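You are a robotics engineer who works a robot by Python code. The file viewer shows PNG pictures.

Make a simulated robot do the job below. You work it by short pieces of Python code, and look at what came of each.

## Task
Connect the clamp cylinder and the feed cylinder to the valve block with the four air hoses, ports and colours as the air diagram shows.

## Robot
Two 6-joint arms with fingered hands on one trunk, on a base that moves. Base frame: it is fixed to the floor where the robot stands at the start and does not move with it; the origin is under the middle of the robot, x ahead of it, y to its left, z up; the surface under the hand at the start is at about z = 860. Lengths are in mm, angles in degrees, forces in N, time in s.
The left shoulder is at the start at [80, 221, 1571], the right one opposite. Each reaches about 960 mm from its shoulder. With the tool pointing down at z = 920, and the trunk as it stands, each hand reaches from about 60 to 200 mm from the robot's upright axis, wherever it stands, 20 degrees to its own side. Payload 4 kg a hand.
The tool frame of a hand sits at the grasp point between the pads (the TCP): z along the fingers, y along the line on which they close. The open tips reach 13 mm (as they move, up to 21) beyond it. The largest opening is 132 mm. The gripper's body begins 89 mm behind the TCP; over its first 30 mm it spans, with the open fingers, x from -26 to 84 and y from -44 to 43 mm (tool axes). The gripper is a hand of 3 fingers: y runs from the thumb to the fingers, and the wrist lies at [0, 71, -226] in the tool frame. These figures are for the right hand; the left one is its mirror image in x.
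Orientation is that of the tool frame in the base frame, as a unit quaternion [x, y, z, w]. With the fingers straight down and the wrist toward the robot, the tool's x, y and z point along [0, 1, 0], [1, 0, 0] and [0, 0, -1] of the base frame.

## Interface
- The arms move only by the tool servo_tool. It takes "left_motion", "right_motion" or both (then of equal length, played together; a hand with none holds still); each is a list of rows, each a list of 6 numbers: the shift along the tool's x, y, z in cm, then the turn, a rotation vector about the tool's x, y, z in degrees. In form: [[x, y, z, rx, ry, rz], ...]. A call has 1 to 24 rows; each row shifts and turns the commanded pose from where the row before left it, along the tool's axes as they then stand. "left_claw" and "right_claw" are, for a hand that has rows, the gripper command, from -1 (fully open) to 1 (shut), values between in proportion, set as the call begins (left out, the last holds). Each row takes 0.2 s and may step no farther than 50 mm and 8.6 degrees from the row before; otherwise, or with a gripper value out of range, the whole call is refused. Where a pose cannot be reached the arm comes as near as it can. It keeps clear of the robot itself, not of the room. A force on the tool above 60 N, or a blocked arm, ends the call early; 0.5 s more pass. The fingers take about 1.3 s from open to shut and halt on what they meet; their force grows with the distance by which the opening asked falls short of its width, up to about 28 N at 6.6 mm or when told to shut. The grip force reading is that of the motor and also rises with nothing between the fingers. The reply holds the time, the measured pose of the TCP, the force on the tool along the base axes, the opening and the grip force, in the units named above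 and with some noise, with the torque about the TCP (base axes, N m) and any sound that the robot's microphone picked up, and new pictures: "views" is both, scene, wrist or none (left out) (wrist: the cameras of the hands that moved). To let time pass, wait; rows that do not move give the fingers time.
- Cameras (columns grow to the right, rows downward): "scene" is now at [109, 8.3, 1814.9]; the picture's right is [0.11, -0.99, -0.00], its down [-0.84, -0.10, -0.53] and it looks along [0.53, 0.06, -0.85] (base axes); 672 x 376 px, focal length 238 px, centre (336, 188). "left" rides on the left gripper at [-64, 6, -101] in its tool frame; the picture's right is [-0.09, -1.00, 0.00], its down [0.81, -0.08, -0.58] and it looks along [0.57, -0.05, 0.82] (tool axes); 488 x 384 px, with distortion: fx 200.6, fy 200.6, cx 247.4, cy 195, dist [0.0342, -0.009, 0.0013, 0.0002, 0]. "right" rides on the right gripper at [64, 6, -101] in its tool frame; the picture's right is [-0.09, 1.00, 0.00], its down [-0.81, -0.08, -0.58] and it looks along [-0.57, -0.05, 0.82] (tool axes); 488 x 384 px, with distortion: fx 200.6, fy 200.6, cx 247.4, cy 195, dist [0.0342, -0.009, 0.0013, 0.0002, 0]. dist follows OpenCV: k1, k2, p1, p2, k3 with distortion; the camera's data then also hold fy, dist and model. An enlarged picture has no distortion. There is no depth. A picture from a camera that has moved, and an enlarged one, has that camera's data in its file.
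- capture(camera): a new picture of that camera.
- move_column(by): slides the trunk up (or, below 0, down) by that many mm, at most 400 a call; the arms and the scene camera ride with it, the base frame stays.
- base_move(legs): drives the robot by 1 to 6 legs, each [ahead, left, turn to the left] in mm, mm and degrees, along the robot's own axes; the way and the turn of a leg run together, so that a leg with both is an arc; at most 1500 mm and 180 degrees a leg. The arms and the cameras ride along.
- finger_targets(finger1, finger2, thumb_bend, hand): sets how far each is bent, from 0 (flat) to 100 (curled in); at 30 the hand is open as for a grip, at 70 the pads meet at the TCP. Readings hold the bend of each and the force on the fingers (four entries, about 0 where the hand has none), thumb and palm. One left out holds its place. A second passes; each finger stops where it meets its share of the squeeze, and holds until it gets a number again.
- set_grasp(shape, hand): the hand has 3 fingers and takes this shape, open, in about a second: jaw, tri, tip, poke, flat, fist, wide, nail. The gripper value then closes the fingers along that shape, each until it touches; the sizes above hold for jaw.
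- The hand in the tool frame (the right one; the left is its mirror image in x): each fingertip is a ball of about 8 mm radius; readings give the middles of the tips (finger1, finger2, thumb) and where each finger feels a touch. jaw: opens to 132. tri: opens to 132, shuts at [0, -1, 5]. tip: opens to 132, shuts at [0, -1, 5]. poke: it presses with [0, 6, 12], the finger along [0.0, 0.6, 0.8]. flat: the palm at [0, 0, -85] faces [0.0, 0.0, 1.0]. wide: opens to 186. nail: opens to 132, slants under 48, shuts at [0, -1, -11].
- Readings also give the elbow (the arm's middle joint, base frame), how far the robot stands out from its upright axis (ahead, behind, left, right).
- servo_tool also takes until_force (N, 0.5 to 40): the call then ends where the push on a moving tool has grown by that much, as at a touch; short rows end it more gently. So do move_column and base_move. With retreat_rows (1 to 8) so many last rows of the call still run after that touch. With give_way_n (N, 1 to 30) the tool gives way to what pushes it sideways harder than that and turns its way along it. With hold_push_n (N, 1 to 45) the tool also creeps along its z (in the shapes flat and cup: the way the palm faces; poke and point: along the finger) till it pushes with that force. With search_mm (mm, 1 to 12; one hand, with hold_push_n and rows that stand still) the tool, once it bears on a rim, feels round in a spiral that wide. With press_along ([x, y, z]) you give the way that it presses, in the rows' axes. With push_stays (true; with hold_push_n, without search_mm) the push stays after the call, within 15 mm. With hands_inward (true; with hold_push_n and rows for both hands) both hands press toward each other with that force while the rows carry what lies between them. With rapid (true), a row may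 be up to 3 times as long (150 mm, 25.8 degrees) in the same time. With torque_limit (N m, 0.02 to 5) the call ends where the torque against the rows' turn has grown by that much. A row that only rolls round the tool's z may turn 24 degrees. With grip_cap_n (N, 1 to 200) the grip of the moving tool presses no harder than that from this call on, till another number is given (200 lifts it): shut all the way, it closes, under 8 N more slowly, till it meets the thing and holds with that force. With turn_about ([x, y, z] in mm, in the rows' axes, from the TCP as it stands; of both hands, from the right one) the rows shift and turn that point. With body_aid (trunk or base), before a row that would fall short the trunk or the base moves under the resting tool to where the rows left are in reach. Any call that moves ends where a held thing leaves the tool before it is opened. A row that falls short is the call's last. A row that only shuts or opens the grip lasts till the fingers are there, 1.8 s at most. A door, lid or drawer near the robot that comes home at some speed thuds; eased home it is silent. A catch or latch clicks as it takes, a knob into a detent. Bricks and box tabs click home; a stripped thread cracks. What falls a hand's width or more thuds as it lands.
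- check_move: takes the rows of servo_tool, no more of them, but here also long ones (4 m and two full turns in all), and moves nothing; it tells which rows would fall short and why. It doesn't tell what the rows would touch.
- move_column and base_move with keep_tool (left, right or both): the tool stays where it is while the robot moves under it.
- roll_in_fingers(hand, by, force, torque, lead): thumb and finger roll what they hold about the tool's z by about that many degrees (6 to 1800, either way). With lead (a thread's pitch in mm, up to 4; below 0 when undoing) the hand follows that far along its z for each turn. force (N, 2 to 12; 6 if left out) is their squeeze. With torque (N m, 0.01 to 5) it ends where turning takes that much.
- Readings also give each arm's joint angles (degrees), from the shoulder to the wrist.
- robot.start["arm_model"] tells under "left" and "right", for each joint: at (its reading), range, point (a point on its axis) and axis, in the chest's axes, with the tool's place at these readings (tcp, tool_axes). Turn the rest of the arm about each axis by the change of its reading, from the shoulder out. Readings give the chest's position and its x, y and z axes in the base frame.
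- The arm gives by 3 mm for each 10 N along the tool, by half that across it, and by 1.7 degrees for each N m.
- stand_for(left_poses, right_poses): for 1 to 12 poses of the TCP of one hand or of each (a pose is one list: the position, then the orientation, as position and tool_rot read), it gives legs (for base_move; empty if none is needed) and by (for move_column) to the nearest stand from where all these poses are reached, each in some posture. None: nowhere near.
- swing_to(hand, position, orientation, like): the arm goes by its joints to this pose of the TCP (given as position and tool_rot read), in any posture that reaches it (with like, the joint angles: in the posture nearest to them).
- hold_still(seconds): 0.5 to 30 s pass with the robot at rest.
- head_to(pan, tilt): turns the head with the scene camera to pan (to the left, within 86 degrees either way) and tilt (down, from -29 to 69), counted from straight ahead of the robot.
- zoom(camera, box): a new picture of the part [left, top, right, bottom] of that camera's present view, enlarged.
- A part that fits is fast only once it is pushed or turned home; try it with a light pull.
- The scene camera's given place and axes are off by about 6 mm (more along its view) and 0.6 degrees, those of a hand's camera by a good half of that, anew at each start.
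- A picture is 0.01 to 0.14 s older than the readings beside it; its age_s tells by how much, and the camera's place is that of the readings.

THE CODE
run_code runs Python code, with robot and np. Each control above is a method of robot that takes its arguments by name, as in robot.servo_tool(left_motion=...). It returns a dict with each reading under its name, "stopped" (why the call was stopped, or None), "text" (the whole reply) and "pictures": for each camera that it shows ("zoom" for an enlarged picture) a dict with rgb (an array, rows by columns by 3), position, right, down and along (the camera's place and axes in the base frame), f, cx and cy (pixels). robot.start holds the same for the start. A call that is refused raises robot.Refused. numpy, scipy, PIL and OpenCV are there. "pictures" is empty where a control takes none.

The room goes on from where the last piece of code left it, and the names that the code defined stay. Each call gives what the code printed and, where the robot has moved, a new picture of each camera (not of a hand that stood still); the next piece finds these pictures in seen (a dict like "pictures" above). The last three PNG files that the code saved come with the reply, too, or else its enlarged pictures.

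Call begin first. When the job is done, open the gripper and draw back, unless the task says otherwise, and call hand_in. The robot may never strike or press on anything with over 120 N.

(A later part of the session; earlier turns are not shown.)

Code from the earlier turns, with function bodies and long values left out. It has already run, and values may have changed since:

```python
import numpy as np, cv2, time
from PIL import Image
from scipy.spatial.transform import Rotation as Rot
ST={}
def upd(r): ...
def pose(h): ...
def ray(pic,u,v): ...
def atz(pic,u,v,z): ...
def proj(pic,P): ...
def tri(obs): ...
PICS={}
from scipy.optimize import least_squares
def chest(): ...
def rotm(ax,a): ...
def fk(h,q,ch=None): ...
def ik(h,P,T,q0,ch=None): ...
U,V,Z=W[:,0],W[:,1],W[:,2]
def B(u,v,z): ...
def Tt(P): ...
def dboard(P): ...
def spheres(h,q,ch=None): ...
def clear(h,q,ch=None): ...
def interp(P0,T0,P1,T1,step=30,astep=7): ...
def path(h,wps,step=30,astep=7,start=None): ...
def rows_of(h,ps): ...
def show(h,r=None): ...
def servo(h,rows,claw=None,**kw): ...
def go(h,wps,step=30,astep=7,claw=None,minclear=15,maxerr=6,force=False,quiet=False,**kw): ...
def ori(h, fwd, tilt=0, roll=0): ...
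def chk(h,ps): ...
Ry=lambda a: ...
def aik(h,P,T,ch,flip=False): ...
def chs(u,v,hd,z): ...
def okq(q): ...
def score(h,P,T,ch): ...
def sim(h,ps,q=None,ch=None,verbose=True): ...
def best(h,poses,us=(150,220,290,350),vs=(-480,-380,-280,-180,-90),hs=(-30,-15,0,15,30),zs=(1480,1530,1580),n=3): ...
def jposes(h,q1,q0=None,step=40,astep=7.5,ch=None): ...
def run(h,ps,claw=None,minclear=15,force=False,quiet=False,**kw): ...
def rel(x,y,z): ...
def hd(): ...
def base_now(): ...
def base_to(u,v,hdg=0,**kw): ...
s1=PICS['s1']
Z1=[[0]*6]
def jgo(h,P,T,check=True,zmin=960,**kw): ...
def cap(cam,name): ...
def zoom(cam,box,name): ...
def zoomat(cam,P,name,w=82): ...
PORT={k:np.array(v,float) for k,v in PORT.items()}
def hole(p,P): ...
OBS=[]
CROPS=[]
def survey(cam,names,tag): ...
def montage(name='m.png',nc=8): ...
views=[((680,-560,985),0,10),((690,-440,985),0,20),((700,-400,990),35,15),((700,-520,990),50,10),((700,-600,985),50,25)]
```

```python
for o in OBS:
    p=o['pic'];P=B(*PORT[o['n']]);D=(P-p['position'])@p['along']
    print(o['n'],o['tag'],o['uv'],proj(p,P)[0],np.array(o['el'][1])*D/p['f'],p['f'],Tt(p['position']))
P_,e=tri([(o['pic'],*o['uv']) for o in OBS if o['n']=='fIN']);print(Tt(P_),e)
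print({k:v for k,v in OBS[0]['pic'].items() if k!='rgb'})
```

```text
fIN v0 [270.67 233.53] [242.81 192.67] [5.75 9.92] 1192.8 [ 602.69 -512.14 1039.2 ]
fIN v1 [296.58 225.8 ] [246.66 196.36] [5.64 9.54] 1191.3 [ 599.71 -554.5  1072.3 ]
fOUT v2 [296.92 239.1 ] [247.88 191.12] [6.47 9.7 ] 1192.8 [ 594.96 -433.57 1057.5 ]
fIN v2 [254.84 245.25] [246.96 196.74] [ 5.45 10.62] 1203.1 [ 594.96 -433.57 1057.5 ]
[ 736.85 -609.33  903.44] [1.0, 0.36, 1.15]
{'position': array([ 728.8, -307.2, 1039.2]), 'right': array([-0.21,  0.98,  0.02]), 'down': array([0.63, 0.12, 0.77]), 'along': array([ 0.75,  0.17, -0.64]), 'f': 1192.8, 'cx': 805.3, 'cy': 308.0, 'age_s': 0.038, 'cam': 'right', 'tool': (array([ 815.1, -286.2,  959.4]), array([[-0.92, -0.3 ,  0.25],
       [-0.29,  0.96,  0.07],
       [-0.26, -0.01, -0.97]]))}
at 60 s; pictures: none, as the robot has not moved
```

```python
for n,(u,v) in dict(cIN=(111,184),cOUT=(200,184),A=(297,184),B=(328,184),C=(359,184),D=(390,184),fOUT=(487,184),fIN=(577,184)).items():
    PORT[n]=Tt(atz(s1,u,v,903))+[3,6,0]
print(PORT)
survey('right',PORT,'v5')
views=[((700,-520,990),50,10),((700,-420,990),35,15),((690,-440,985),0,20),((690,-500,985),-30,10),((670,-560,1040),-20,0),((690,-560,975),0,35)]
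for i,(p_,f,t) in enumerate(views):
    try:
        jgo('right',B(*p_),ori('right',f,t),quiet=True);upd(robot.hold_still(seconds=0.5));survey('right',PORT,'w%d'%(i+1))
    except RuntimeError as e: print('skip',i,e)
montage()
for n in PORT:
    L=[(o['pic'],*o['uv']) for o in OBS if o['n']==n]
    if len(L)>1: P_,e=tri(L);print(n,Tt(P_),e)
```

```text
{'cIN': array([734.97,  55.9 , 903.  ]), 'cOUT': array([734.78, -71.28, 903.  ]), 'A': array([ 734.57, -209.91,  903.  ]), 'B': array([ 734.5 , -254.22,  903.  ]), 'C': array([ 734.44, -298.54,  903.  ]), 'D': array([ 734.37, -342.85,  903.  ]), 'fOUT': array([ 734.16, -481.55,  903.  ]), 'fIN': array([ 733.97, -610.26,  903.  ])}
every row is in reach
right t=61.1 uvz [ 699.46 -519.16  988.  ] F [-0.22 -0.04  0.  ] gap 131.6 grip 0.1 q [1.0, 5.7, 0.0, 92.4, -20.0, -61.7, -133.5] stop None
every row is in reach
right t=62.8 uvz [ 700.32 -420.98  991.  ] F [-0.28 -0.54  0.5 ] gap 131.6 grip 0.0 q [-13.6, 6.2, 0.0, 91.6, -33.6, -71.3, -103.0] stop None
every row is in reach
right t=64.9 uvz [ 690.21 -441.07  985.7 ] F [-0.3   0.72  0.5 ] gap 131.6 grip 0.0 q [-17.0, 7.6, 0.0, 88.0, -43.7, -90.3, -68.1] stop None
every row is in reach
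right t=66.9 uvz [ 690.08 -500.68  986.  ] F [-1.08  0.24  0.5 ] gap 131.6 grip 0.0 q [-9.0, 18.0, 0.0, 75.7, -38.6, -110.1, -55.9] stop None
every row is in reach
right t=68.6 uvz [ 671.2  -557.23 1041.3 ] F [-0.47 -0.17  0.1 ] gap 131.6 grip 0.0 q [-0.3, 17.9, 0.0, 85.6, -40.5, -113.2, -82.8] stop None
every row is in reach
right t=70.9 uvz [ 690.25 -561.34  972.3 ] F [ 0.23 -0.6   0.1 ] gap 131.6 grip 0.0 q [-0.8, -3.2, 0.0, 93.6, -46.0, -64.6, -65.4] stop None
B [ 732.77 -265.59  912.38] [0.67, 0.67]
C [ 732.58 -306.18  912.34] [0.58, 0.58]
D [ 736.67 -344.31  905.31] [0.32, 2.55, 1.31, 3.31]
fOUT [ 736.93 -479.94  903.79] [1.15, 0.83, 1.88, 3.24, 2.28, 2.38, 3.63, 1.02]
fIN [ 735.35 -607.93  904.69] [1.09, 0.64, 1.44, 0.7, 2.87, 3.12, 0.8, 3.4, 0.34]
at 71 s; pictures: scene, right, m.png
```

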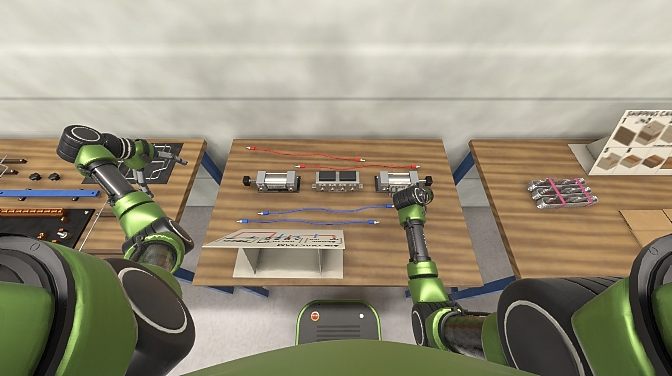

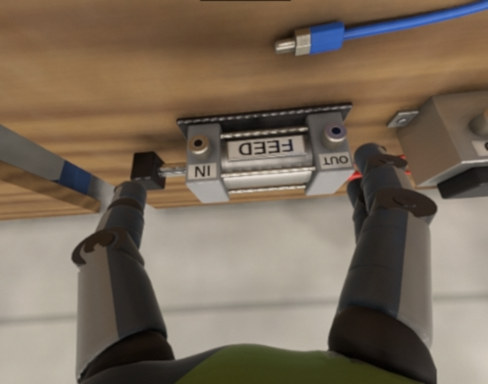

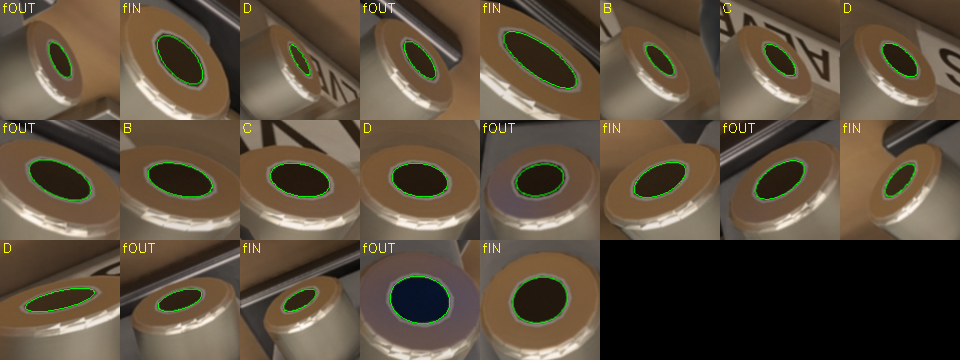

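```python
CAL=dict(right=np.zeros(6),left=np.zeros(6),scene=np.zeros(6))
def fix(p,c=None):
    c=CAL[p['cam']] if c is None else c
    R=np.column_stack([p['right'],p['down'],p['along']]);u_,_,vt=np.linalg.svd(R);R=u_@vt
    R2=R@Rot.from_rotvec(np.radians(c[3:])).as_matrix();q=dict(p)
    q['position']=np.array(p['position'])+R@c[:3];q['right'],q['down'],q['along']=R2.T
    return q
def bundle(cams,obs,verbose=True):
    names=sorted({o['n'] for o in obs})
    def unpack(x): return {c:x[6*i:6*i+6] for i,c in enumerate(cams)},{n:x[6*len(cams)+3*i:6*len(cams)+3*i+3] for i,n in enumerate(names)}
    def f(x,raw=False):
        C,Ps=unpack(x);r=[]
        for o in obs:
            p=fix(o['pic'],C.get(o['cam']));P=B(*Ps[o['n']]);oo,d=ray(p,*o['uv']);e=(P-oo)-d*((P-oo)@d);r.append(e/(0.5 if o['cam']!='scene' else 1.0))
        if raw: return np.array(r)
        pr=[np.r_[C[c][:3]/(2.5 if c!='scene' else 5),C[c][3:]/(0.3 if c!='scene' else .5)] for c in cams]+[(Ps[n]-PORT[n])/15 for n in names]
        return np.concatenate(r+pr)
    x0=np.concatenate([CAL[c] for c in cams]+[PORT[n] for n in names])
    s=least_squares(f,x0,loss='soft_l1',f_scale=1.5);C,Ps=unpack(s.x);cov=np.linalg.inv(s.jac.T@s.jac);sC,sP=unpack(np.sqrt(np.diag(cov)))
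    if verbose:
        for c in cams: print(c,C[c],'+-',sC[c])
        for n in names: print(n,Ps[n],'+-',sP[n])
        print('res',np.linalg.norm(f(s.x,True),axis=1).round(1))
    return C,Ps
C_,P_=bundle(['right'],OBS)
for o in OBS[::4]:
    p=o['pic'];P,T=p['tool'];print(T.T@(p['position']-P),T.T@p['along'])
```

```text
right [-1.38 -1.26 -6.27 -0.03  0.36  0.43] +- [0.84 1.26 0.93 0.18 0.2  0.14]
B [ 735.04 -254.92  907.24] +- [2.16 3.26 2.69]
C [ 734.99 -297.91  906.65] +- [2.1  2.49 2.66]
D [ 736.07 -340.04  904.22] +- [0.9  0.95 1.51]
fIN [ 733.74 -609.86  902.69] +- [0.57 0.49 1.18]
fOUT [ 734.67 -479.47  903.38] +- [0.45 0.41 1.15]
res [2.9 1.3 1.7 1.8 2.1 1.9 0.6 0.7 1.8 0.2 0.4 0.4 0.5 0.2 0.4 1.2 2.7 3.5 0.5 0.3 0.2 0.6 2.  2.4 2.2]
[  64.85    5.1  -100.13] [-0.57 -0.05  0.82]
[ 65.84   5.01 -99.75] [-0.57 -0.05  0.82]
[  66.18    5.64 -100.4 ] [-0.57 -0.06  0.82]
[  65.11    6.92 -101.59] [-0.57 -0.05  0.82]
[ 62.7    7.28 -99.53] [-0.57 -0.05  0.82]
[ 65.76   4.05 -99.84] [-0.57 -0.05  0.82]
[ 66.43   7.15 -99.61] [-0.57 -0.05  0.82]
at 71 s; pictures: none, as the robot has not moved
```

```python
L=[];L2=[]
for i in range(6):
    r=robot.capture(camera='right');p=r['pictures']['right'];L.append(np.r_[p['position'],p['along']*100])
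print(np.array(L));print(r['text'],r['taken'])
for i in range(6):
    r=upd(robot.hold_still(seconds=0.5));p=robot.capture(camera='right')['pictures']['right'];P,T=pose('right')
    L2.append(np.r_[r['right_position'],Rot.from_matrix(T@ori('right',0,35).T).as_rotvec(degrees=True),p['position'],p['along']*100,r['chest position']])
print(np.array(L2))
```

```text
[[ 718.   -356.   1016.6    91.21   23.04  -33.88]
 [ 718.   -356.   1016.6    91.21   23.04  -33.88]
 [ 718.   -356.   1016.6    91.21   23.04  -33.88]
 [ 718.   -356.   1016.6    91.21   23.04  -33.88]
 [ 718.   -356.   1016.6    91.21   23.04  -33.88]
 [ 718.   -356.   1016.6    91.21   23.04  -33.88]]
taken 
[[ 827.   -329.6   973.3    -0.28   -0.12   -0.11  718.3  -355.8  1016.5    91.19   23.02  -33.95  200.   -224.9  1570.7 ]
 [ 827.   -329.6   973.3    -0.28   -0.12   -0.11  718.2  -355.8  1016.5    91.19   23.02  -33.95  200.   -224.9  1570.7 ]
 [ 826.9  -329.6   973.3    -0.28   -0.12   -0.11  718.2  -355.9  1016.6    91.2    23.02  -33.95  199.9  -224.9  1570.7 ]
 [ 827.   -329.6   973.3    -0.28   -0.12   -0.11  718.2  -355.9  1016.5    91.2    23.02  -33.95  199.9  -224.9  1570.7 ]
 [ 827.   -329.6   973.3    -0.28   -0.12   -0.11  718.2  -355.9  1016.5    91.19   23.02  -33.95  199.9  -224.9  1570.7 ]
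 [ 827.   -329.6   973.3    -0.28   -0.12   -0.11  718.2  -355.9  1016.5    91.19   23.02  -33.95  199.9  -224.9  1570.7 ]]
at 74 s; pictures: scene
```

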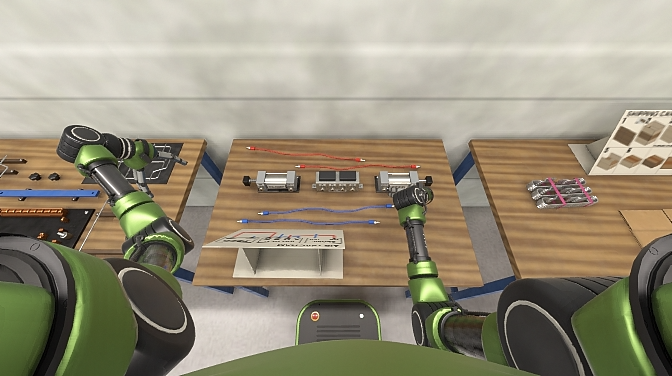

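```python
MNT={}
L=[o['pic'] for o in OBS]
def camR(p):
    R=np.column_stack([p['right'],p['down'],p['along']]);u_,_,vt=np.linalg.svd(R);return u_@vt
seen_tags={}
for o in OBS: seen_tags[o['tag']]=o['pic']
ts=np.array([p['tool'][1].T@(p['position']-p['tool'][0]) for p in seen_tags.values()]);Rs=Rot.from_matrix([p['tool'][1].T@camR(p) for p in seen_tags.values()])
print(ts.mean(0),ts.std(0),(Rs*Rs.mean().inv()).as_rotvec(degrees=True).std(0))
MNT['right']=(ts.mean(0),Rs.mean().as_matrix())
def blend(p,w,wr):
    P,T=p['tool'];t,R=MNT[p['cam']];q=dict(p);q['position']=(1-w)*np.array(p['position'])+w*(P+T@t)
    R0=camR(p);R1=R0@Rot.from_rotvec(wr*Rot.from_matrix(R0.T@T@R).as_rotvec()).as_matrix();q['right'],q['down'],q['along']=R1.T;return q
for w,wr in((1,1),(.5,.5),(1,0),(0,1)):
    print(w,wr);bundle(['right'],[dict(o,pic=blend(o['pic'],w,wr)) for o in OBS])
```

```text
[  64.76    6.17 -100.01] [1.3  1.17 0.62] [0.08 0.08 0.07]
1 1
right [ 3.79 -0.51 -6.08  0.28 -0.38 -0.27] +- [0.87 1.31 0.88 0.19 0.2  0.12]
B [ 737.26 -250.    899.99] +- [2.25 3.35 2.86]
C [ 736.88 -294.13  900.44] +- [2.18 2.55 2.81]
D [ 733.86 -340.04  903.7 ] +- [1.03 1.03 1.49]
fIN [ 731.88 -607.29  905.16] +- [0.53 0.54 1.12]
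fOUT [ 733.29 -477.73  903.85] +- [0.45 0.42 1.11]
res [0.7 2.6 1.  0.8 0.8 0.8 1.8 2.7 2.8 0.8 0.8 1.6 1.3 0.8 0.8 0.7 0.5 1.1 1.7 1.3 1.1 1.7 2.7 2.6 0.9]
0.5 0.5
right [ 1.38 -0.71 -6.31  0.14 -0.05  0.08] +- [0.74 1.19 0.73 0.17 0.17 0.11]
B [ 736.24 -252.41  903.71] +- [2.19 3.23 2.75]
C [ 736.02 -295.96  903.64] +- [2.12 2.46 2.7 ]
D [ 735.03 -340.08  904.08] +- [0.88 0.92 1.35]
fIN [ 732.81 -608.63  904.04] +- [0.51 0.47 1.01]
fOUT [ 734.04 -478.58  903.69] +- [0.43 0.39 0.99]
res [1.1 1.5 0.5 1.1 1.4 1.2 1.1 1.7 2.3 0.3 0.2 0.6 0.4 0.3 0.2 0.2 1.  1.  0.9 0.5 0.4 0.5 0.4 0.2 0.8]
1 0
right [ 3.35 -1.33 -5.22  0.23 -0.34 -0.4 ] +- [0.84 1.29 0.84 0.19 0.19 0.12]
B [ 737.62 -249.39  898.08] +- [2.23 3.32 2.85]
C [ 737.28 -293.74  898.62] +- [2.15 2.52 2.79]
D [ 734.74 -339.64  901.68] +- [0.92 0.96 1.44]
fIN [ 732.33 -607.57  904.41] +- [0.52 0.52 1.12]
fOUT [ 733.75 -478.12  902.65] +- [0.44 0.4  1.1 ]
res [1.  2.1 0.4 1.1 0.7 1.1 0.9 1.9 2.  0.3 0.2 1.2 1.  0.3 0.2 0.5 0.5 0.2 2.1 1.4 0.8 1.7 2.3 2.  0.8]
0 1
right [-1.02 -0.31 -7.34  0.02  0.29  0.6 ] +- [0.8  1.23 0.87 0.18 0.19 0.14]
B [ 735.18 -255.14  908.89] +- [2.18 3.23 2.69]
C [ 735.02 -298.06  908.24] +- [2.11 2.47 2.65]
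D [ 735.34 -340.62  906.42] +- [0.92 0.95 1.48]
fIN [ 733.21 -609.75  903.52] +- [0.6  0.49 1.15]
fOUT [ 734.22 -479.19  904.68] +- [0.46 0.43 1.11]
res [3.2 1.5 1.1 0.9 2.7 2.4 1.2 1.5 2.5 0.4 0.1 0.3 0.4 0.4 0.1 0.8 1.8 2.2 0.2 0.6 0.2 0.7 1.8 1.8 1.9]
at 74 s; pictures: none, as the robot has not moved
```

```python
C_,P_=bundle(['right'],[dict(o,pic=blend(o['pic'],.5,.5)) for o in OBS],False)
CAL['right']=C_['right']
def G(p):
    if isinstance(p,str):p=PICS[p]
    if p['cam'] in MNT and p.get('tool') is not None: p=blend(p,.5,.5)
    return fix(p)
def toolcam(p):
    # the camera in the tool frame (no pose noise)
    if isinstance(p,str):p=PICS[p]
    t,R=MNT[p['cam']];q=dict(p);q['position']=t;q['right'],q['down'],q['along']=R.T;return fix(q)
for n,v in dict(fIN=-608.6,fOUT=-478.6,D=-340.2,C=-295.2,B=-250.2,A=-205.2,cOUT=-66.8,cIN=63.2).items(): PORT[n]=np.array([734.5,v,903.8])
PORT['fIN'][0]=733;PORT['fOUT'][0]=734
p=G('Rb');a={k:Tt(atz(p,*uv,867.5)) for k,uv in dict(rt=(444,149),rb=(455,272),ft=(220,187),fb=(237,305),mt=(290,175),mb=(302,295),tip=(130,261),nt=(215,221),nb=(222,279),ht=(480,183),hb=(484,226)).items()}
n=np.linalg.norm
print(a);print('w',n(a['rt']-a['rb']),n(a['ft']-a['fb']),'len',n(a['rt']-a['ft']),'col',n(a['rt']-a['mt']),'nip',n(a['tip']-(a['ft']+a['fb'])/2),'nipd',n(a['nt']-a['nb']),'hose',n(a['ht']-a['hb']))
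r=servo('right',Z1,0.7);upd(robot.hold_still(seconds=0.5))
p=zoom('right',[195,125,315,219],'ft');tc=toolcam(p);im=p['rgb'].copy()
print(ST['right_fingertips'],ST['right_finger_gap'])
def drawball(im,tc,c,rad,col=(0,255,0)):
    c=np.array(c,float);d=c-tc['position'];D=n(d);d/=D;e1=np.cross(d,[0,1,0]);e1/=n(e1);e2=np.cross(d,e1)
    t=np.linspace(0,2*np.pi,60);pts=proj(tc,c+rad*(np.outer(np.cos(t),e1)+np.outer(np.sin(t),e2)))
    cv2.polylines(im,[(pts*8).astype(np.int32)],True,col,1,cv2.LINE_AA,3)
for c in ST['right_fingertips']: drawball(im,tc,c,8)
Image.fromarray(im).save('a.png')
```

```text
{'rt': array([ 666.43, -489.87,  867.5 ]), 'rb': array([ 683.69, -488.04,  867.5 ]), 'ft': array([ 668.22, -520.98,  867.5 ]), 'fb': array([ 685.31, -520.65,  867.5 ]), 'mt': array([ 667.63, -511.13,  867.5 ]), 'mb': array([ 684.79, -510.8 ,  867.5 ]), 'tip': array([ 677.11, -535.38,  867.5 ]), 'nt': array([ 672.74, -522.29,  867.5 ]), 'nb': array([ 681.14, -522.38,  867.5 ]), 'ht': array([ 671.41, -484.79,  867.5 ]), 'hb': array([ 677.41, -484.01,  867.5 ])}
w 17.354225593003683 17.095095861982895 len 31.165907079757844 col 21.293562540160014 nip 14.566270399876855 nipd 8.407671382078794 hose 6.049519320567766
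[[12.2, 18.3, 5.0], [-12.5, 18.6, 4.3], [-0.1, -18.9, 3.7]] 19.4
at 77 s; pictures: scene, right, ft.png, a.png
```

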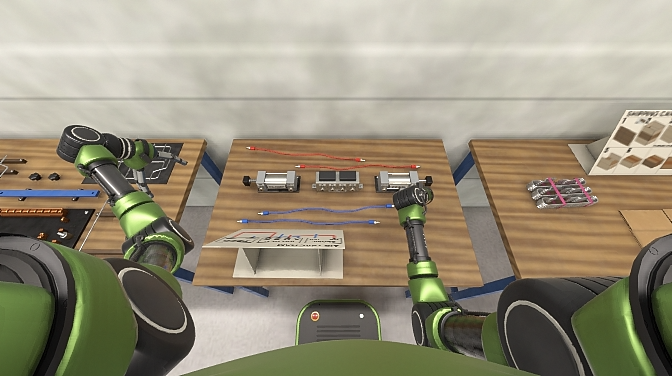

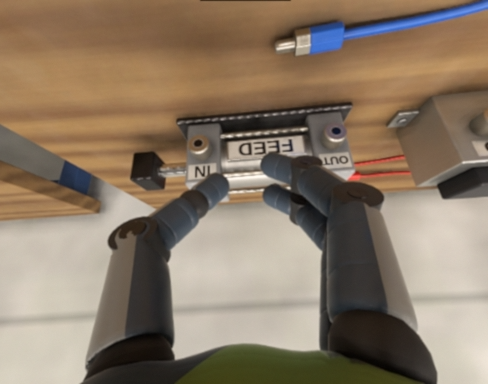

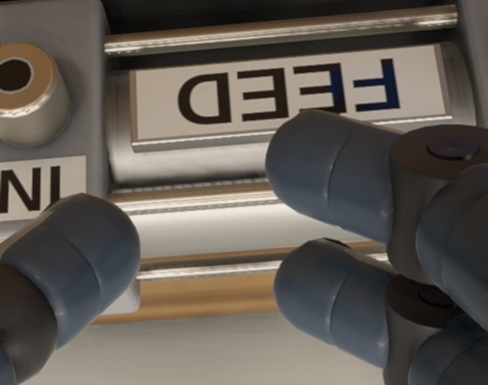

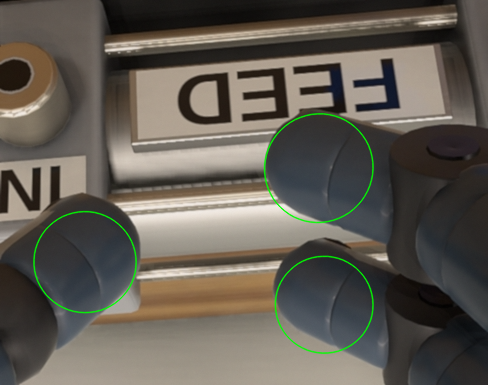

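```python
p=zoom('right',[90,110,400,354],'ft2');tc=toolcam(p);im=cv2.resize(p['rgb'],None,fx=2,fy=2,interpolation=cv2.INTER_CUBIC)
def line(im,tc,a,b,col,s=2):
    pts=proj(tc,np.linspace(a,b,10))*s;cv2.polylines(im,[(pts*8).astype(np.int32)],False,col,1,cv2.LINE_AA,3)
for y in range(10,71,10): line(im,tc,[12,y,-60],[12,y,10],(0,255,0));line(im,tc,[0,-y,-60],[0,-y,10],(255,255,0))
for z in range(-60,11,10): line(im,tc,[12,10,z],[12,70,z],(0,255,0) if z else (255,0,0));line(im,tc,[0,-10,z],[0,-70,z],(255,255,0) if z else (255,0,0))
Image.fromarray(im).save('a.png')
```

```text
at 77 s; pictures: ft2.png, a.png
```

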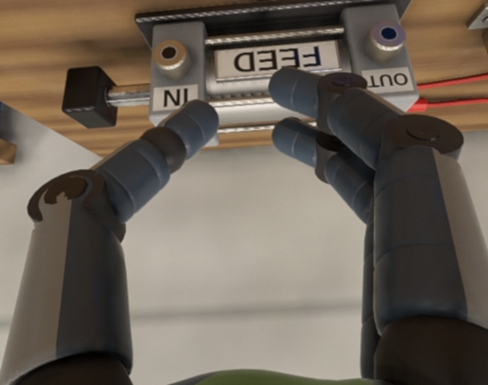

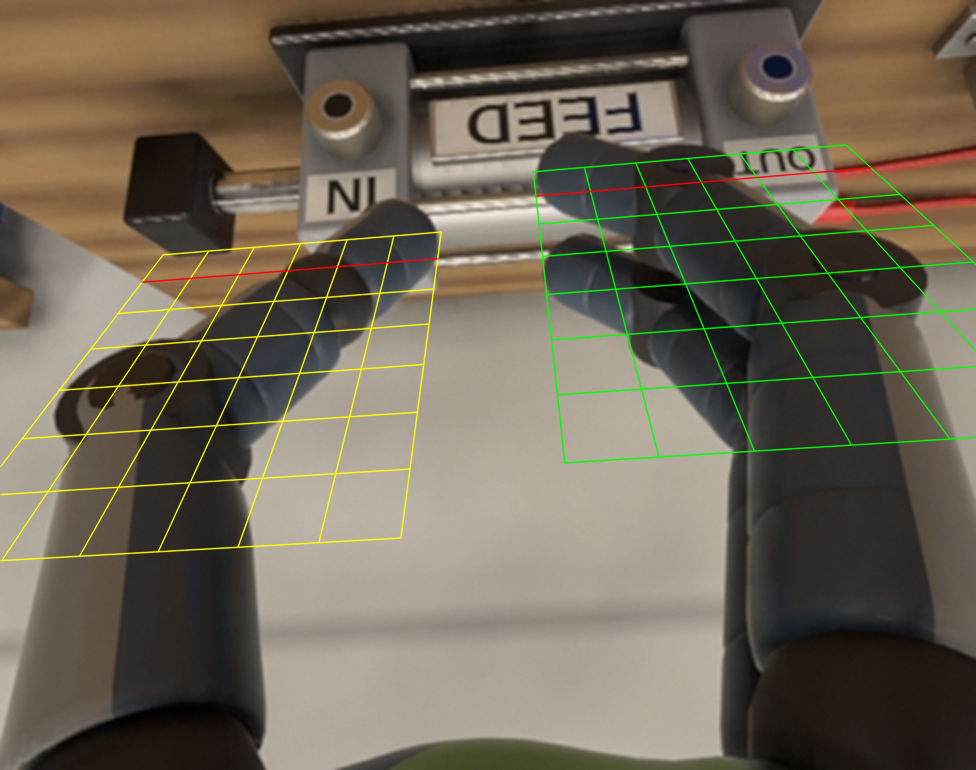

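```python
def view(name,box,s=4,out='a.png',flip=False):
    im=PICS[name]['rgb'][box[1]:box[3],box[0]:box[2]];im=cv2.resize(im,None,fx=s,fy=s,interpolation=cv2.INTER_CUBIC);return im
a=PICS['L3'];b=PICS['R3']
ims=[]
for p in(a,b):
    im=cv2.resize(p['rgb'],None,fx=2,fy=2,interpolation=cv2.INTER_CUBIC)
    sy=100 if p is a else -100
    for x,col in((-50,(255,0,0)),(-100,(0,255,0)),(-200,(0,255,255)),(-280,(255,255,0))):
        line(im,p,B(123+x,-275+sy,500),B(123+x,-275+sy,1100),col)
    ims.append(im[380:,(200 if p is a else 450):(550 if p is a else 800)])
Image.fromarray(np.hstack(ims)).save('a.png')
```

```text
at 77 s; pictures: a.png
```

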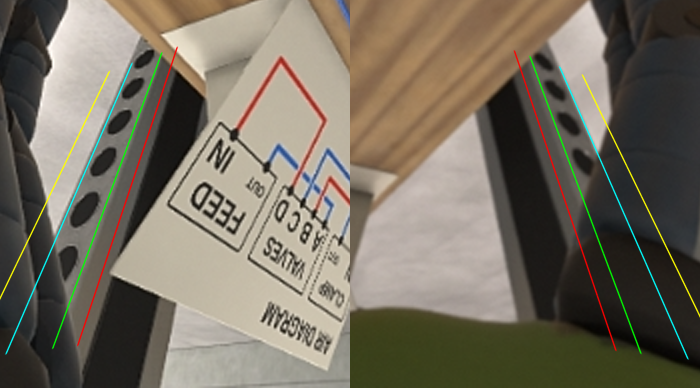

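```python
o,d=ray(PICS['L2'],200,383);print([(o+d*(x-o[0])/d[0]).round(0) for x in(-100,0,100,200)])
def stand_ok(u,v,hdg):
    R=rotm([0,0,1],hdg)[:2,:2]
    col=np.array([[-100,115],[-100,-115]])@R.T+[u,v]
    if col[:,0].max()>346-45: return False
    for leg in([405,220],[405,-780]):
        q=R.T@(np.array(leg)-[u,v]);e=np.maximum(np.abs(q-[-30,0])-[265-60,235-60],0)
        if np.linalg.norm(e)-60-30<35: return False
    return True
def best(h,poses,us=range(150,400,40),vs=range(-480,-60,40),hs=(-30,-15,0,15,30),zs=(1440,1480,1520,1550,1580)):
    L=[]
    for u in us:
      for v in vs:
        for hdg in hs:
          if not stand_ok(u,v,hdg): continue
          for z in zs:
            ch=chs(u,v,hdg,z);Q=[]
            for P,T in poses:
                q=aik(h,P,T,ch)
                if not okq(q) or q[3]<16:break
                Q.append(q)
            else:
                L.append((round(min(clear(h,q,ch)[0] for q in Q)),u,v,hdg,z,round(min(q[3] for q in Q)),round(max(abs(q[5]) for q in Q)),round(max(abs(q[0]) for q in Q))))
    L.sort(reverse=True);return L
pk=[(B(601,118,z),ori('right',-110)) for z in(864,950)]
ins=[(B(u,-205,z),ori('right',180)) for u,z in((720,900),(680,900),(690,1000))]
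L=best('right',pk);print(len(L),L[:6],[l for l in L if l[3]==0][:6])
L=best('right',pk+ins);print(len(L),L[:6],[l for l in L if l[3]==0][:6])
```

```text
[array([-100.,  -21., 1519.]), array([   0.,    5., 1484.]), array([ 100.,   32., 1450.]), array([ 200.,   58., 1415.])]
247 [(36, 390, -80, 0, 1580, 59, 94, 63), (36, 390, -80, 0, 1550, 67, 98, 63), (36, 390, -120, 0, 1580, 48, 91, 65), (36, 390, -120, 0, 1550, 58, 95, 65), (36, 390, -120, 0, 1520, 65, 99, 65), (36, 390, -160, 0, 1580, 30, 87, 67)] [(36, 390, -80, 0, 1580, 59, 94, 63), (36, 390, -80, 0, 1550, 67, 98, 63), (36, 390, -120, 0, 1580, 48, 91, 65), (36, 390, -120, 0, 1550, 58, 95, 65), (36, 390, -120, 0, 1520, 65, 99, 65), (36, 390, -160, 0, 1580, 30, 87, 67)]
247 [(36, 390, -200, 0, 1550, 18, 87, 68), (36, 390, -200, 0, 1520, 39, 92, 68), (36, 390, -200, 0, 1480, 52, 97, 68), (36, 390, -200, 0, 1440, 61, 102, 68), (36, 390, -240, 0, 1480, 34, 92, 70), (36, 390, -240, 0, 1440, 47, 97, 70)] [(36, 390, -200, 0, 1550, 18, 87, 68), (36, 390, -200, 0, 1520, 39, 92, 68), (36, 390, -200, 0, 1480, 52, 97, 68), (36, 390, -200, 0, 1440, 61, 102, 68), (36, 390, -240, 0, 1480, 34, 92, 70), (36, 390, -240, 0, 1440, 47, 97, 70)]
at 77 s; pictures: none, as the robot has not moved
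```

```python
servo('right',Z1,0.3)
go('right',[(pose('right')[0]+[0,0,60],None)])
run('right',jposes('right',[25,42,0,58,35,-92,95.]))
QL=np.array([75,40,0,65,40,-95,115.])
run('left',jposes('left',QL))
ch=chs(380,-150,0,1571)
for h in('left','right'):
    q=ST[h+'_joint angles'];print(h,Tt(fk(h,q,ch)[0]),[round(clear(h,q,chs(u,v,0,1571))[0]) for u,v in((120,-280),(200,-240),(290,-200),(380,-150))])
```

```text
right n 2 err 0 clear 147 fore @0 jump 5 qend [ -1.  -3.   0. 103. -43. -72. -73.] qmin [ -1.  -3.   0.  98. -45. -72. -73.] qmax [ -1.  -3.   0. 103. -43. -68. -69.]
right t=79.2 uvz [ 689.18 -563.73 1034.5 ] F [-0.6  -0.23 -0.6 ] gap 45.2 grip 0.0 q [-0.6, -3.5, 0.0, 104.1, -43.1, -71.7, -73.1] stop None
right n 30 err 0 clear 146 elbow @2 jump 6 qend [ 25.  42.   0.  58.  35. -92.  95.] qmin [  0.  -1.   0.  58. -41. -92. -67.] qmax [ 25.  42.   0. 102.  35. -73.  95.]
right t=86.3 uvz [ 804.43 -722.64 1109.4 ] F [0.18 0.89 0.3 ] gap 45.2 grip 0.0 q [25.0, 40.9, 0.0, 60.3, 35.2, -92.9, 95.5] stop None
left n 9 err 0 clear 105 elbow @0 jump 3 qend [ 75.  40.   0.  65.  40. -95. 115.] qmin [ 49.  37.   0.  65.  40. -98. 115.] qmax [ 75.  40.   0.  69.  40. -95. 115.]
left t=89.4 uvz [ 430.68  518.59 1136.3 ] F [-0.01 -1.04  0.2 ] gap 131.8 grip 0.1 q [75.4, 40.2, 0.0, 65.0, 40.3, -95.5, 114.8] stop None
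left [ 682.5   643.07 1139.46] [182, 162, 176, 228]
right [1060.55 -595.94 1114.78] [300, 281, 284, 303]
at 89 s; pictures: scene, right, left
```

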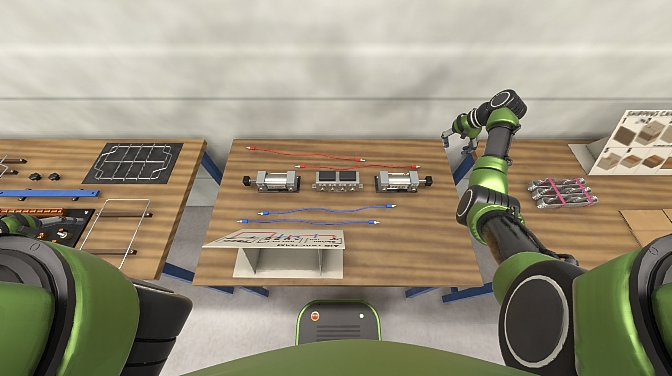

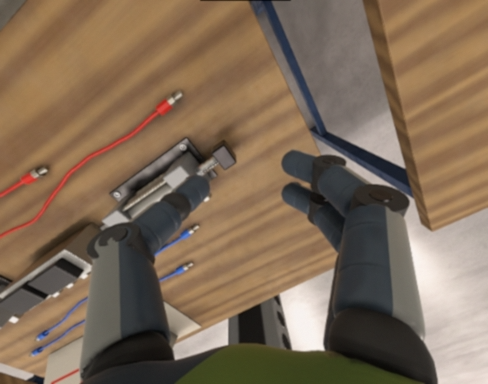

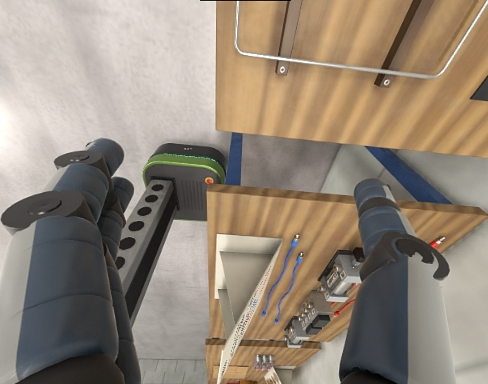

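```python
s=seen['scene'];print('wall',Tt(atz(s,205,207,0)))
PICS['R4']=dict(seen['right'],cam='right',tool=pose('right'))
run('right',jposes('right',[55,40,0,62,35,-92,110.]))
r=base_to(260,-150,0)
r=base_to(380,-150,0)
show('right');show('left');print(Tt(ST['chest position']))
```

```text
wall [1077.25  818.57    0.  ]
right n 9 err 0 clear 309 upper @0 jump 3 qend [ 55.  40.   0.  62.  35. -92. 110.] qmin [ 28.  40.   0.  58.  35. -92.  96.] qmax [ 55.  42.   0.  62.  35. -92. 110.]
right t=91.9 uvz [ 597.95 -973.46 1111.4 ] F [-0.09 -0.6   0.2 ] gap 45.2 grip 0.1 q [55.2, 39.4, 0.0, 63.1, 35.3, -92.4, 110.3] stop None
base (array([ 259.77, -144.5 ]), 0.3999999999999986) None t 94.4
base (array([ 382.33, -154.2 ]), 0.3000000000000007) None t 96.7
right t=96.7 uvz [ 862.42 -847.98 1112.7 ] F [ 0.47  0.17 -0.3 ] gap 45.2 grip 0.1 q [55.3, 39.4, 0.0, 63.1, 35.3, -92.5, 110.3] stop None
left t=96.7 uvz [ 691.    642.55 1138.1 ] F [-0.35  0.22  0.6 ] gap 131.8 grip 0.0 q [75.3, 40.2, 0.0, 65.0, 40.3, -95.4, 114.9] stop None
[ 385.22 -151.66 1571.7 ]
at 97 s; pictures: scene, right, left
```

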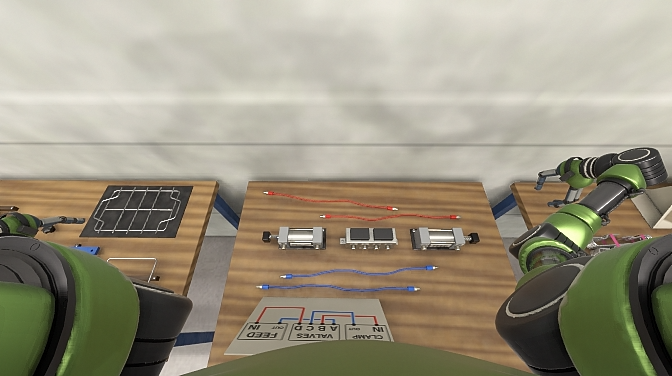

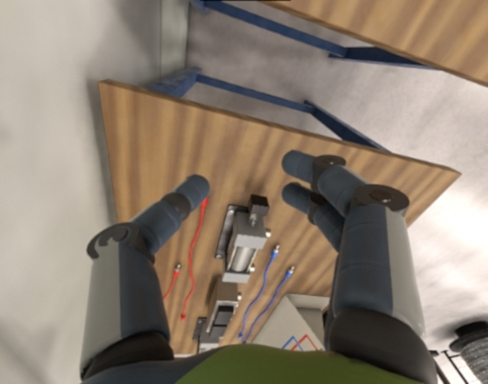

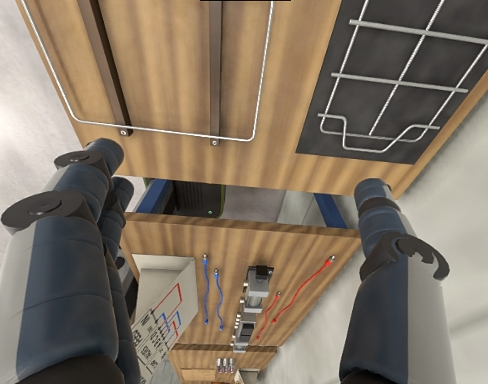

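```python
def clear(h,q,ch=None):
    S=spheres(h,q,ch);C=np.array([s[0] for s in S]);r=np.array([s[1] for s in S])
    d=np.minimum(dboard(C),1077-Tt(C)[:,0])-r;i=d.argmin()
    return d[i],S[i][2]
zoom('scene',[250,180,490,314],'s2')
wps=[(B(830,-650,1060),ori('right',170)),(B(800,-300,1020),ori('right',180)),(B(720,-30,1020),ori('right',-150)),(B(625,115,960),ori('right',-100))]
ps=path('right',wps,step=45,astep=8);sim('right',ps);chk('right',ps)
print(robot.check_move(right_motion=rows_of('right',wps))['text'])
```

```text
unreachable row 4 [  50.   26.    0.   79.   40. -113.   87.]
  unreachable row 5 [  48.   24.    0.   82.   40. -117.   83.]
  unreachable row 6 [  46.   21.    0.   84.   40. -120.   78.]
  unreachable row 7 [  44.   19.    0.   86.   40. -123.   73.]
  unreachable row 8 [  41.   14.    0.   92.   41. -123.   76.]
  unreachable row 9 [  36.   10.    0.   98.   41. -122.   79.]
  unreachable row 10 [  32.    6.    0.  102.   42. -120.   82.]
  unreachable row 11 [  26.    2.    0.  105.   42. -117.   85.]
  unreachable row 12 [  21.   -1.    0.  108.   42. -114.   89.]
right n 30 err 99 clear 38 upper @16 jump 8 qend [-64.  25.   0.  61.  39. -97.  75.] qmin [ -64.   -6.    0.   61.   37. -123.   73.] qmax [ 54.  36.   0. 111.  42. -92. 109.]
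right hand would fall short: row 6, 7, 8 (row 6: joint 5 at its end (1 is at the shoulder); short by 13.0 mm and 4.0 degrees; another posture of the arm reaches the last pose; with body_aid the robot looks for a place from which the rows are in reach)
right hand would fall short: row 1, 2 (row 1: joint 5 at its end (1 is at the shoulder); short by 65.0 mm and 19.0 degrees; another posture of the arm reaches the last pose; with body_aid the robot looks for a place from which the rows are in reach)
right fingertips at the last pose, as now bent (base frame): [[593.0, 315.0, 955.0], [596.0, 292.0, 955.0], [532.0, 295.0, 956.0]]
at 97 s; pictures: scene, s2.png
```

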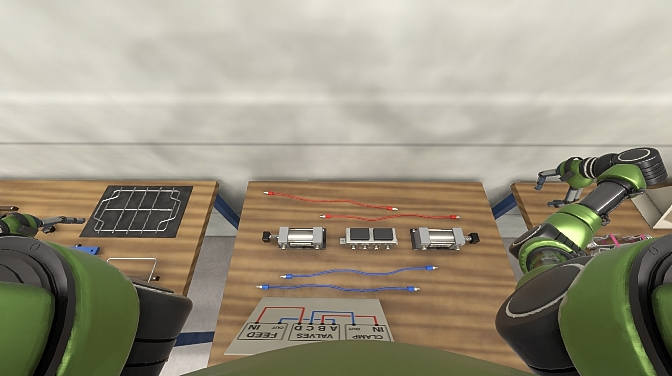

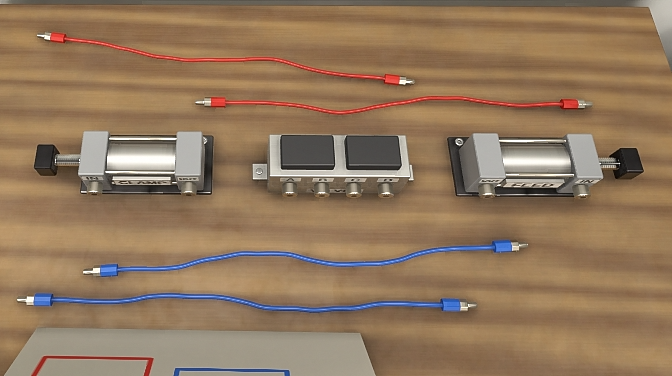

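```python
for k in('s0','s1','s1a','s1b'): PICS[k]['cam']='scene'
for nm,a,b in [('sol back-left',(289,126),(282,136)),('sol front-right',(399,150),(402,166)),('blk back-left',(278,128),(268,135)),('cyl cap BL',(101,125),(83,131)),('feed cap BR',(588,127),(592,134)),('cube',(57,141),(37,145)),('feedplate BL',(457,141),(449,137))]:
    P_,e=tri([(PICS['s1'],*a),(PICS['s2'],*b)]);print(nm,Tt(P_).round(0),e)
wps=[(B(880,-650,1080),ori('right',180,-18)),(B(840,-300,1040),ori('right',180,-15)),(B(740,-30,1020),ori('right',-150,-5)),(B(625,115,960),ori('right',-100))]
ps=path('right',wps,step=45,astep=8);sim('right',ps);chk('right',ps)
```

```text
sol back-left [ 802. -206.  947.] [0.86, 0.86]
sol front-right [ 757. -361.  955.] [2.01, 2.01]
blk back-left [ 811. -188.  929.] [0.32, 0.32]
cyl cap BL [816.  70. 929.] [0.2, 0.2]
feed cap BR [ 814. -640.  926.] [0.67, 0.67]
cube [803. 139. 906.] [0.7, 0.7]
feedplate BL [ 833. -460.  860.] [1.58, 1.58]
  unreachable row 7 [  48.   22.    0.   86.   46. -115.   69.]
  unreachable row 8 [  46.   20.    0.   87.   46. -117.   63.]
  unreachable row 9 [  45.   19.    0.   89.   45. -119.   57.]
  unreachable row 10 [  41.   14.    0.   95.   46. -118.   61.]
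  unreachable row 11 [  37.    9.    0.  100.   46. -116.   65.]
  unreachable row 12 [  33.    5.    0.  105.   46. -113.   69.]
right n 32 err 99 clear 33 upper @17 jump 8 qend [-64.  25.   0.  61.  39. -97.  75.] qmin [ -64.   -9.    0.   61.   37. -119.   57.] qmax [ 54.  37.   0. 115.  46. -89. 105.]
right hand would fall short: row 9, 10 (row 9: joint 5 at its end (1 is at the shoulder); short by 17.0 mm and 6.0 degrees; another posture of the arm reaches the last pose; with body_aid the robot looks for a place from which the rows are in reach)
at 97 s; pictures: scene
```

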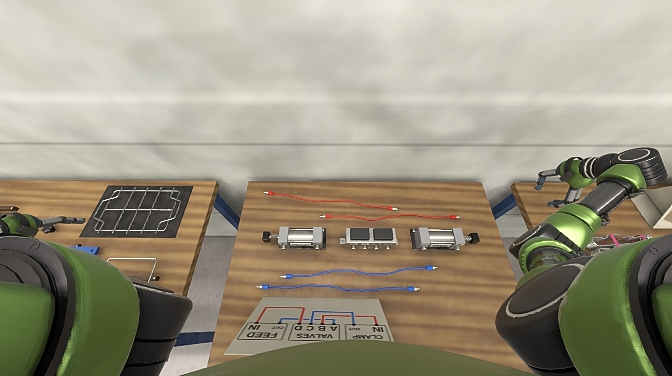

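```python
def jpath(h,qs):
    out=[];q0=None
    for q in qs:
        out+=jposes(h,q,q0);q0=q
    return out
qf=aik('right',B(625,115,960),ori('right',-100),chest())
ps=jpath('right',[[30,16,0,84,40,-95,112],[-30,14,0,84,40,-95,105],qf]);sim('right',ps)
print(np.array([Tt(p) for p,_ in ps]).round(0)[::2].T)
print(robot.check_move(right_motion=rows_of('right',ps[1::2]))['text'])
```

```text
right n 30 err 0 clear 50 cam @13 jump 5 qend [-63.  24.   0.  61.  39. -97.  75.] qmin [-63.  14.   0.  61.  36. -97.  75.] qmax [ 52.  37.   0.  84.  40. -92. 112.]
[[ 878.  900.  912.  913.  904.  925.  933.  929.  913.  885.  847.  808.  769.  719.  659.]
 [-814. -747. -678. -609. -543. -470. -394. -318. -245. -175. -110.  -52.    3.   53.   96.]
 [1099. 1075. 1055. 1036. 1021. 1019. 1016. 1013. 1010. 1008. 1005.  997.  984.  973.  963.]]
every row is in reach
right fingertips at the last pose, as now bent (base frame): [[593.0, 314.0, 954.0], [596.0, 291.0, 954.0], [532.0, 294.0, 955.0]]
at 97 s; pictures: scene
```

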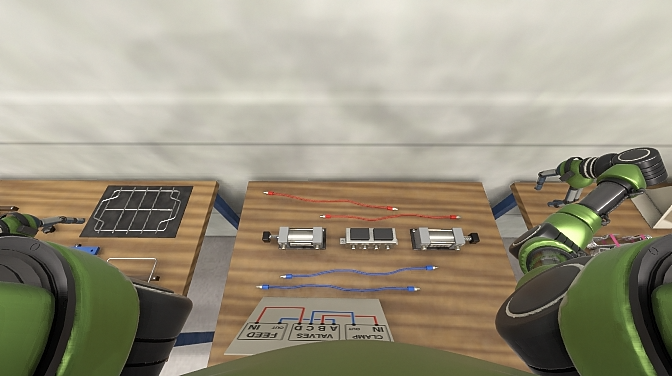

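```python
r=run('right',ps);upd(robot.hold_still(seconds=0.5));show('right');print(Tt(ST['chest position']))
p=zoomat('right',B(601,122,868),'p1',w=110)
```

```text
right n 30 err 0 clear 50 cam @13 jump 5 qend [-63.  24.   0.  61.  39. -97.  75.] qmin [-63.  14.   0.  61.  36. -97.  75.] qmax [ 52.  37.   0.  84.  40. -92. 112.]
right t=104.0 uvz [628.1  117.15 958.3 ] F [ 0.38 -0.12  0.4 ] gap 45.4 grip 0.1 q [-63.6, 24.2, 0.0, 62.1, 38.5, -97.2, 75.0] stop None
right t=104.5 uvz [627.87 117.43 958.5 ] F [0.62 0.64 0.4 ] gap 45.4 grip 0.1 q [-63.6, 24.3, 0.0, 61.9, 38.6, -97.3, 75.0] stop None
[ 385.11 -146.38 1570.  ]
at 105 s; pictures: scene, right, p1.png
```

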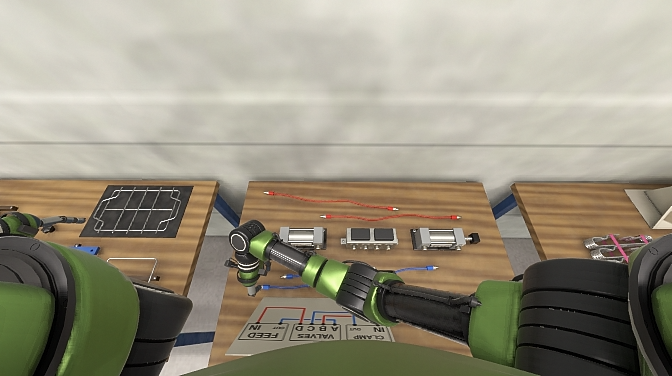

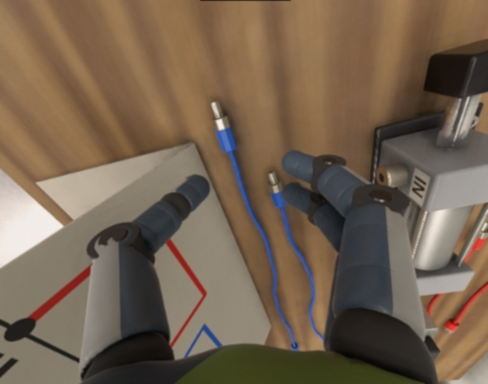

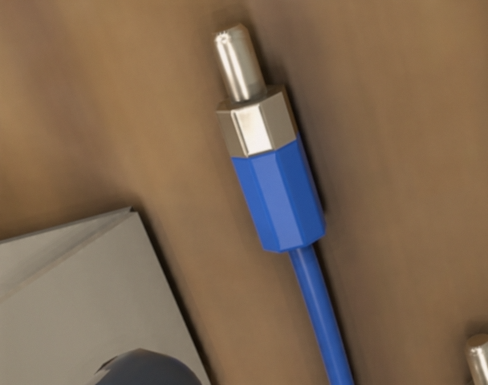

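```python
from scipy.optimize import minimize
ZT=859.0
def plugpts(rear,ax,up,roll=0):
    ax=ax/np.linalg.norm(ax);s=np.cross(up,ax);s/=np.linalg.norm(s);u_=np.cross(ax,s)
    a=np.radians(22.5+roll+45*np.arange(8));ring=8.66*(np.outer(np.cos(a),s)+np.outer(np.sin(a),u_))
    b=np.radians(15*np.arange(24));c=np.outer(np.cos(b),s)+np.outer(np.sin(b),u_)
    return dict(r0=rear+ring,r1=rear+22*ax+ring,r2=rear+32*ax+ring,n0=rear+32*ax+4*c,n1=rear+44.8*ax+4*c,n2=rear+46*ax+2.8*c)
def hull(p,pts):
    m=np.zeros(p['rgb'].shape[:2],np.uint8);xy=proj(p,pts)-0.5
    cv2.fillConvexPoly(m,cv2.convexHull((xy*16).astype(np.int32)),255,cv2.LINE_AA,4);return m/255.
def drawplug(im,p,rear,ax,up,roll=0,s=1,col=(0,255,0)):
    M=plugpts(rear,ax,up,roll)
    for ks in(('r0','r1'),('r1','r2'),('n0','n1','n2')):
        xy=proj(p,np.vstack([M[k] for k in ks]))*s-0.5;cv2.polylines(im,[cv2.convexHull((xy*16).astype(np.int32))],True,col,1,cv2.LINE_AA,4)
def cmask(p,col):
    a=p['rgb'].astype(float);r,g,b=a[...,0],a[...,1],a[...,2]
    if col=='b': return ((b>1.55*r+8)&(b>1.35*g+4)&(b>55)).astype(np.uint8)
    return ((r>2.1*g+8)&(r>2.0*b+8)&(r>70)).astype(np.uint8)
def fitplug(name,col,guess,yaw,z=None):
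    # guess: uv of the body's middle; yaw: heading of the tip in the table frame
    p=G(name);z=ZT+8 if z is None else z;m=cmask(p,col);P0=B(guess[0],guess[1],z);D=(P0-p['position'])@p['along'];k=int(9*p['f']/D)|1
    mo=cv2.morphologyEx(m,cv2.MORPH_OPEN,cv2.getStructuringElement(cv2.MORPH_ELLIPSE,(k,k)))
    nn,lab,st,cen=cv2.connectedComponentsWithStats(mo);i=1+np.linalg.norm(cen[1:]-proj(p,P0)[0],axis=1).argmin()
    reg=cv2.dilate((lab==i).astype(np.uint8),np.ones((k//3|1,k//3|1),np.uint8));tgt=cv2.GaussianBlur((m*reg).astype(float),(0,0),1.2)
    c=Tt(atz(p,*cen[i],z))
    def model(x):
        ax=B(np.cos(np.radians(x[2])),np.sin(np.radians(x[2])),0);return B(x[0],x[1],z)-11*ax,ax
    def f(x):
        rear,ax=model(x);M=plugpts(rear,ax,Z);a=hull(p,np.vstack([M['r0'],M['r1']]))
        if (p['position']-(rear+22*ax))@ax>0: a=a*(1-hull(p,np.vstack([M['r1'],M['r2']])))
        return ((cv2.GaussianBlur(a,(0,0),1.2)-tgt)**2).sum()/tgt.sum()
    bs=None
    for dy in(-12,0,12):
        x0=np.array([c[0],c[1],yaw+dy]);s=minimize(f,x0,method='Nelder-Mead',options=dict(initial_simplex=np.vstack([x0,x0+np.diag([2,2,6])]),xatol=.05,fatol=1e-4))
        if bs is None or s.fun<bs.fun: bs=s
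    rear,ax=model(bs.x);im=p['rgb'].copy();drawplug(im,p,rear,ax,Z);Image.fromarray(im).save('fit_'+name+'.png')
    print(name,'rear',Tt(rear),'yaw %.1f'%bs.x[2],'cost %.3f'%bs.fun);return rear,bs.x[2]
rear,yaw=fitplug('p1','b',(601,118),90)
print('corner',Tt(atz(G('p1'),133,208,ZT+1)),Tt(atz(G('p1'),205,380,ZT+1)))
```

```text
p1 rear [608.41 111.98 867.  ] yaw 85.6 cost 0.125
corner [573.42 126.18 860.  ] [572.15  77.86 860.  ]
at 105 s; pictures: fit_p1.png
```

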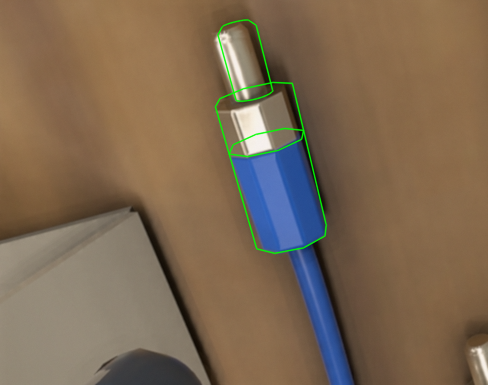

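```python
def wmove(h,d,n=1,**kw):
    # shift by d (table frame, mm) in n rows
    P,T=pose(h);row=[float(x) for x in T.T@B(*d)/10/n]+[0,0,0]
    return servo(h,[row]*n,**kw)
go('right',[(B(655,185,930),ori('right',-100)),(B(655,185,888),None)],claw=0.6)
upd(robot.hold_still(seconds=0.5));show('right')
p=zoomat('right',B(607,128,868),'p2',w=130)
r=wmove('right',(0,0,-24),24,until_force=2);show('right',r);r=upd(robot.hold_still(seconds=0.6));show('right');print(ST['right_fingertips'],ST['right_finger forces'])
r=wmove('right',(0,0,20),2);show('right')
```

```text
unreachable row 2 None
  unreachable row 3 None
  unreachable row 4 None
right n 5 err 99 clear 110 hand @0 jump 15 qend [-64.  38.   0.  36.  38. -87.  67.] qmin [-64.  30.   0.  36.  38. -93.  67.] qmax [-63.  38.   0.  51.  38. -87.  71.]
Traceback (most recent call last):
  File "code39", line 6, in <module>
    go('right',[(B(655,185,930),ori('right',-100)),(B(655,185,888),None)],claw=0.6)
    ~~^^^^^^^^^^^^^^^^^^^^^^^^^^^^^^^^^^^^^^^^^^^^^^^^^^^^^^^^^^^^^^^^^^^^^^^^^^^^^
  File "code4", line 63, in go
    if not force and (e>maxerr or c<minclear): raise RuntimeError('plan rejected e=%.1f c=%.0f'%(e,c))
                                               ^^^^^^^^^^^^^^^^^^^^^^^^^^^^^^^^^^^^^^^^^^^^^^^^^^^^^^^
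RuntimeError: plan rejected e=99.0 c=110
at 105 s; pictures: none, as the robot has not moved
```

```python
r=upd(robot.move_column(by=-55,keep_tool='right'));show('right',r);show('left');print(Tt(ST['chest position']),clear('right',ST['right_joint angles']),clear('left',ST['left_joint angles']))
go('right',[(B(640,165,930),ori('right',-100)),(B(640,170,890),None)],claw=0.6)
upd(robot.hold_still(seconds=0.5));show('right')
p=zoomat('right',B(607,128,868),'p2',w=130)
sim('right',path('right',[(B(640,170,866),None)]))
```

```text
right t=106.1 uvz [628.18 118.07 957.3 ] F [-0.04  0.22  0.  ] gap 45.4 grip 0.1 q [-63.7, 23.4, 0.0, 72.4, 39.8, -104.6, 81.2] stop None
left t=106.1 uvz [ 692.47  643.56 1082.3 ] F [-0.45  0.56  0.1 ] gap 131.8 grip 0.1 q [75.2, 39.9, 0.0, 65.7, 40.2, -95.6, 115.1] stop None
[ 385.05 -146.57 1516.8 ] (np.float64(72.75302076463072), 'upper') (np.float64(190.99349225535798), 'upper')
right n 4 err 0 clear 91 hand @3 jump 12 qend [-64.  39.   0.  35.  39. -87.  68.] qmin [ -64.   28.    0.   35.   38. -100.   68.] qmax [-64.  39.   0.  62.  39. -87.  78.]
right t=108.3 uvz [640.25 167.   890.3 ] F [ 0.7  -0.12  0.2 ] gap 25.6 grip 0.1 q [-65.0, 37.4, 0.0, 37.7, 38.2, -87.8, 68.7] stop None
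right t=108.8 uvz [640.39 168.43 890.6 ] F [0.47 0.17 1.3 ] gap 25.6 grip 0.1 q [-64.9, 37.4, 0.0, 37.6, 38.2, -87.8, 68.6] stop None
right n 1 err 0 clear 79 hand @0 jump 22 qend [-64.  46.   0.  16.  39. -78.  60.] qmin [-64.  46.   0.  16.  39. -78.  60.] qmax [-64.  46.   0.  16.  39. -78.  60.]
at 109 s; pictures: scene, right, left, p2.png
```

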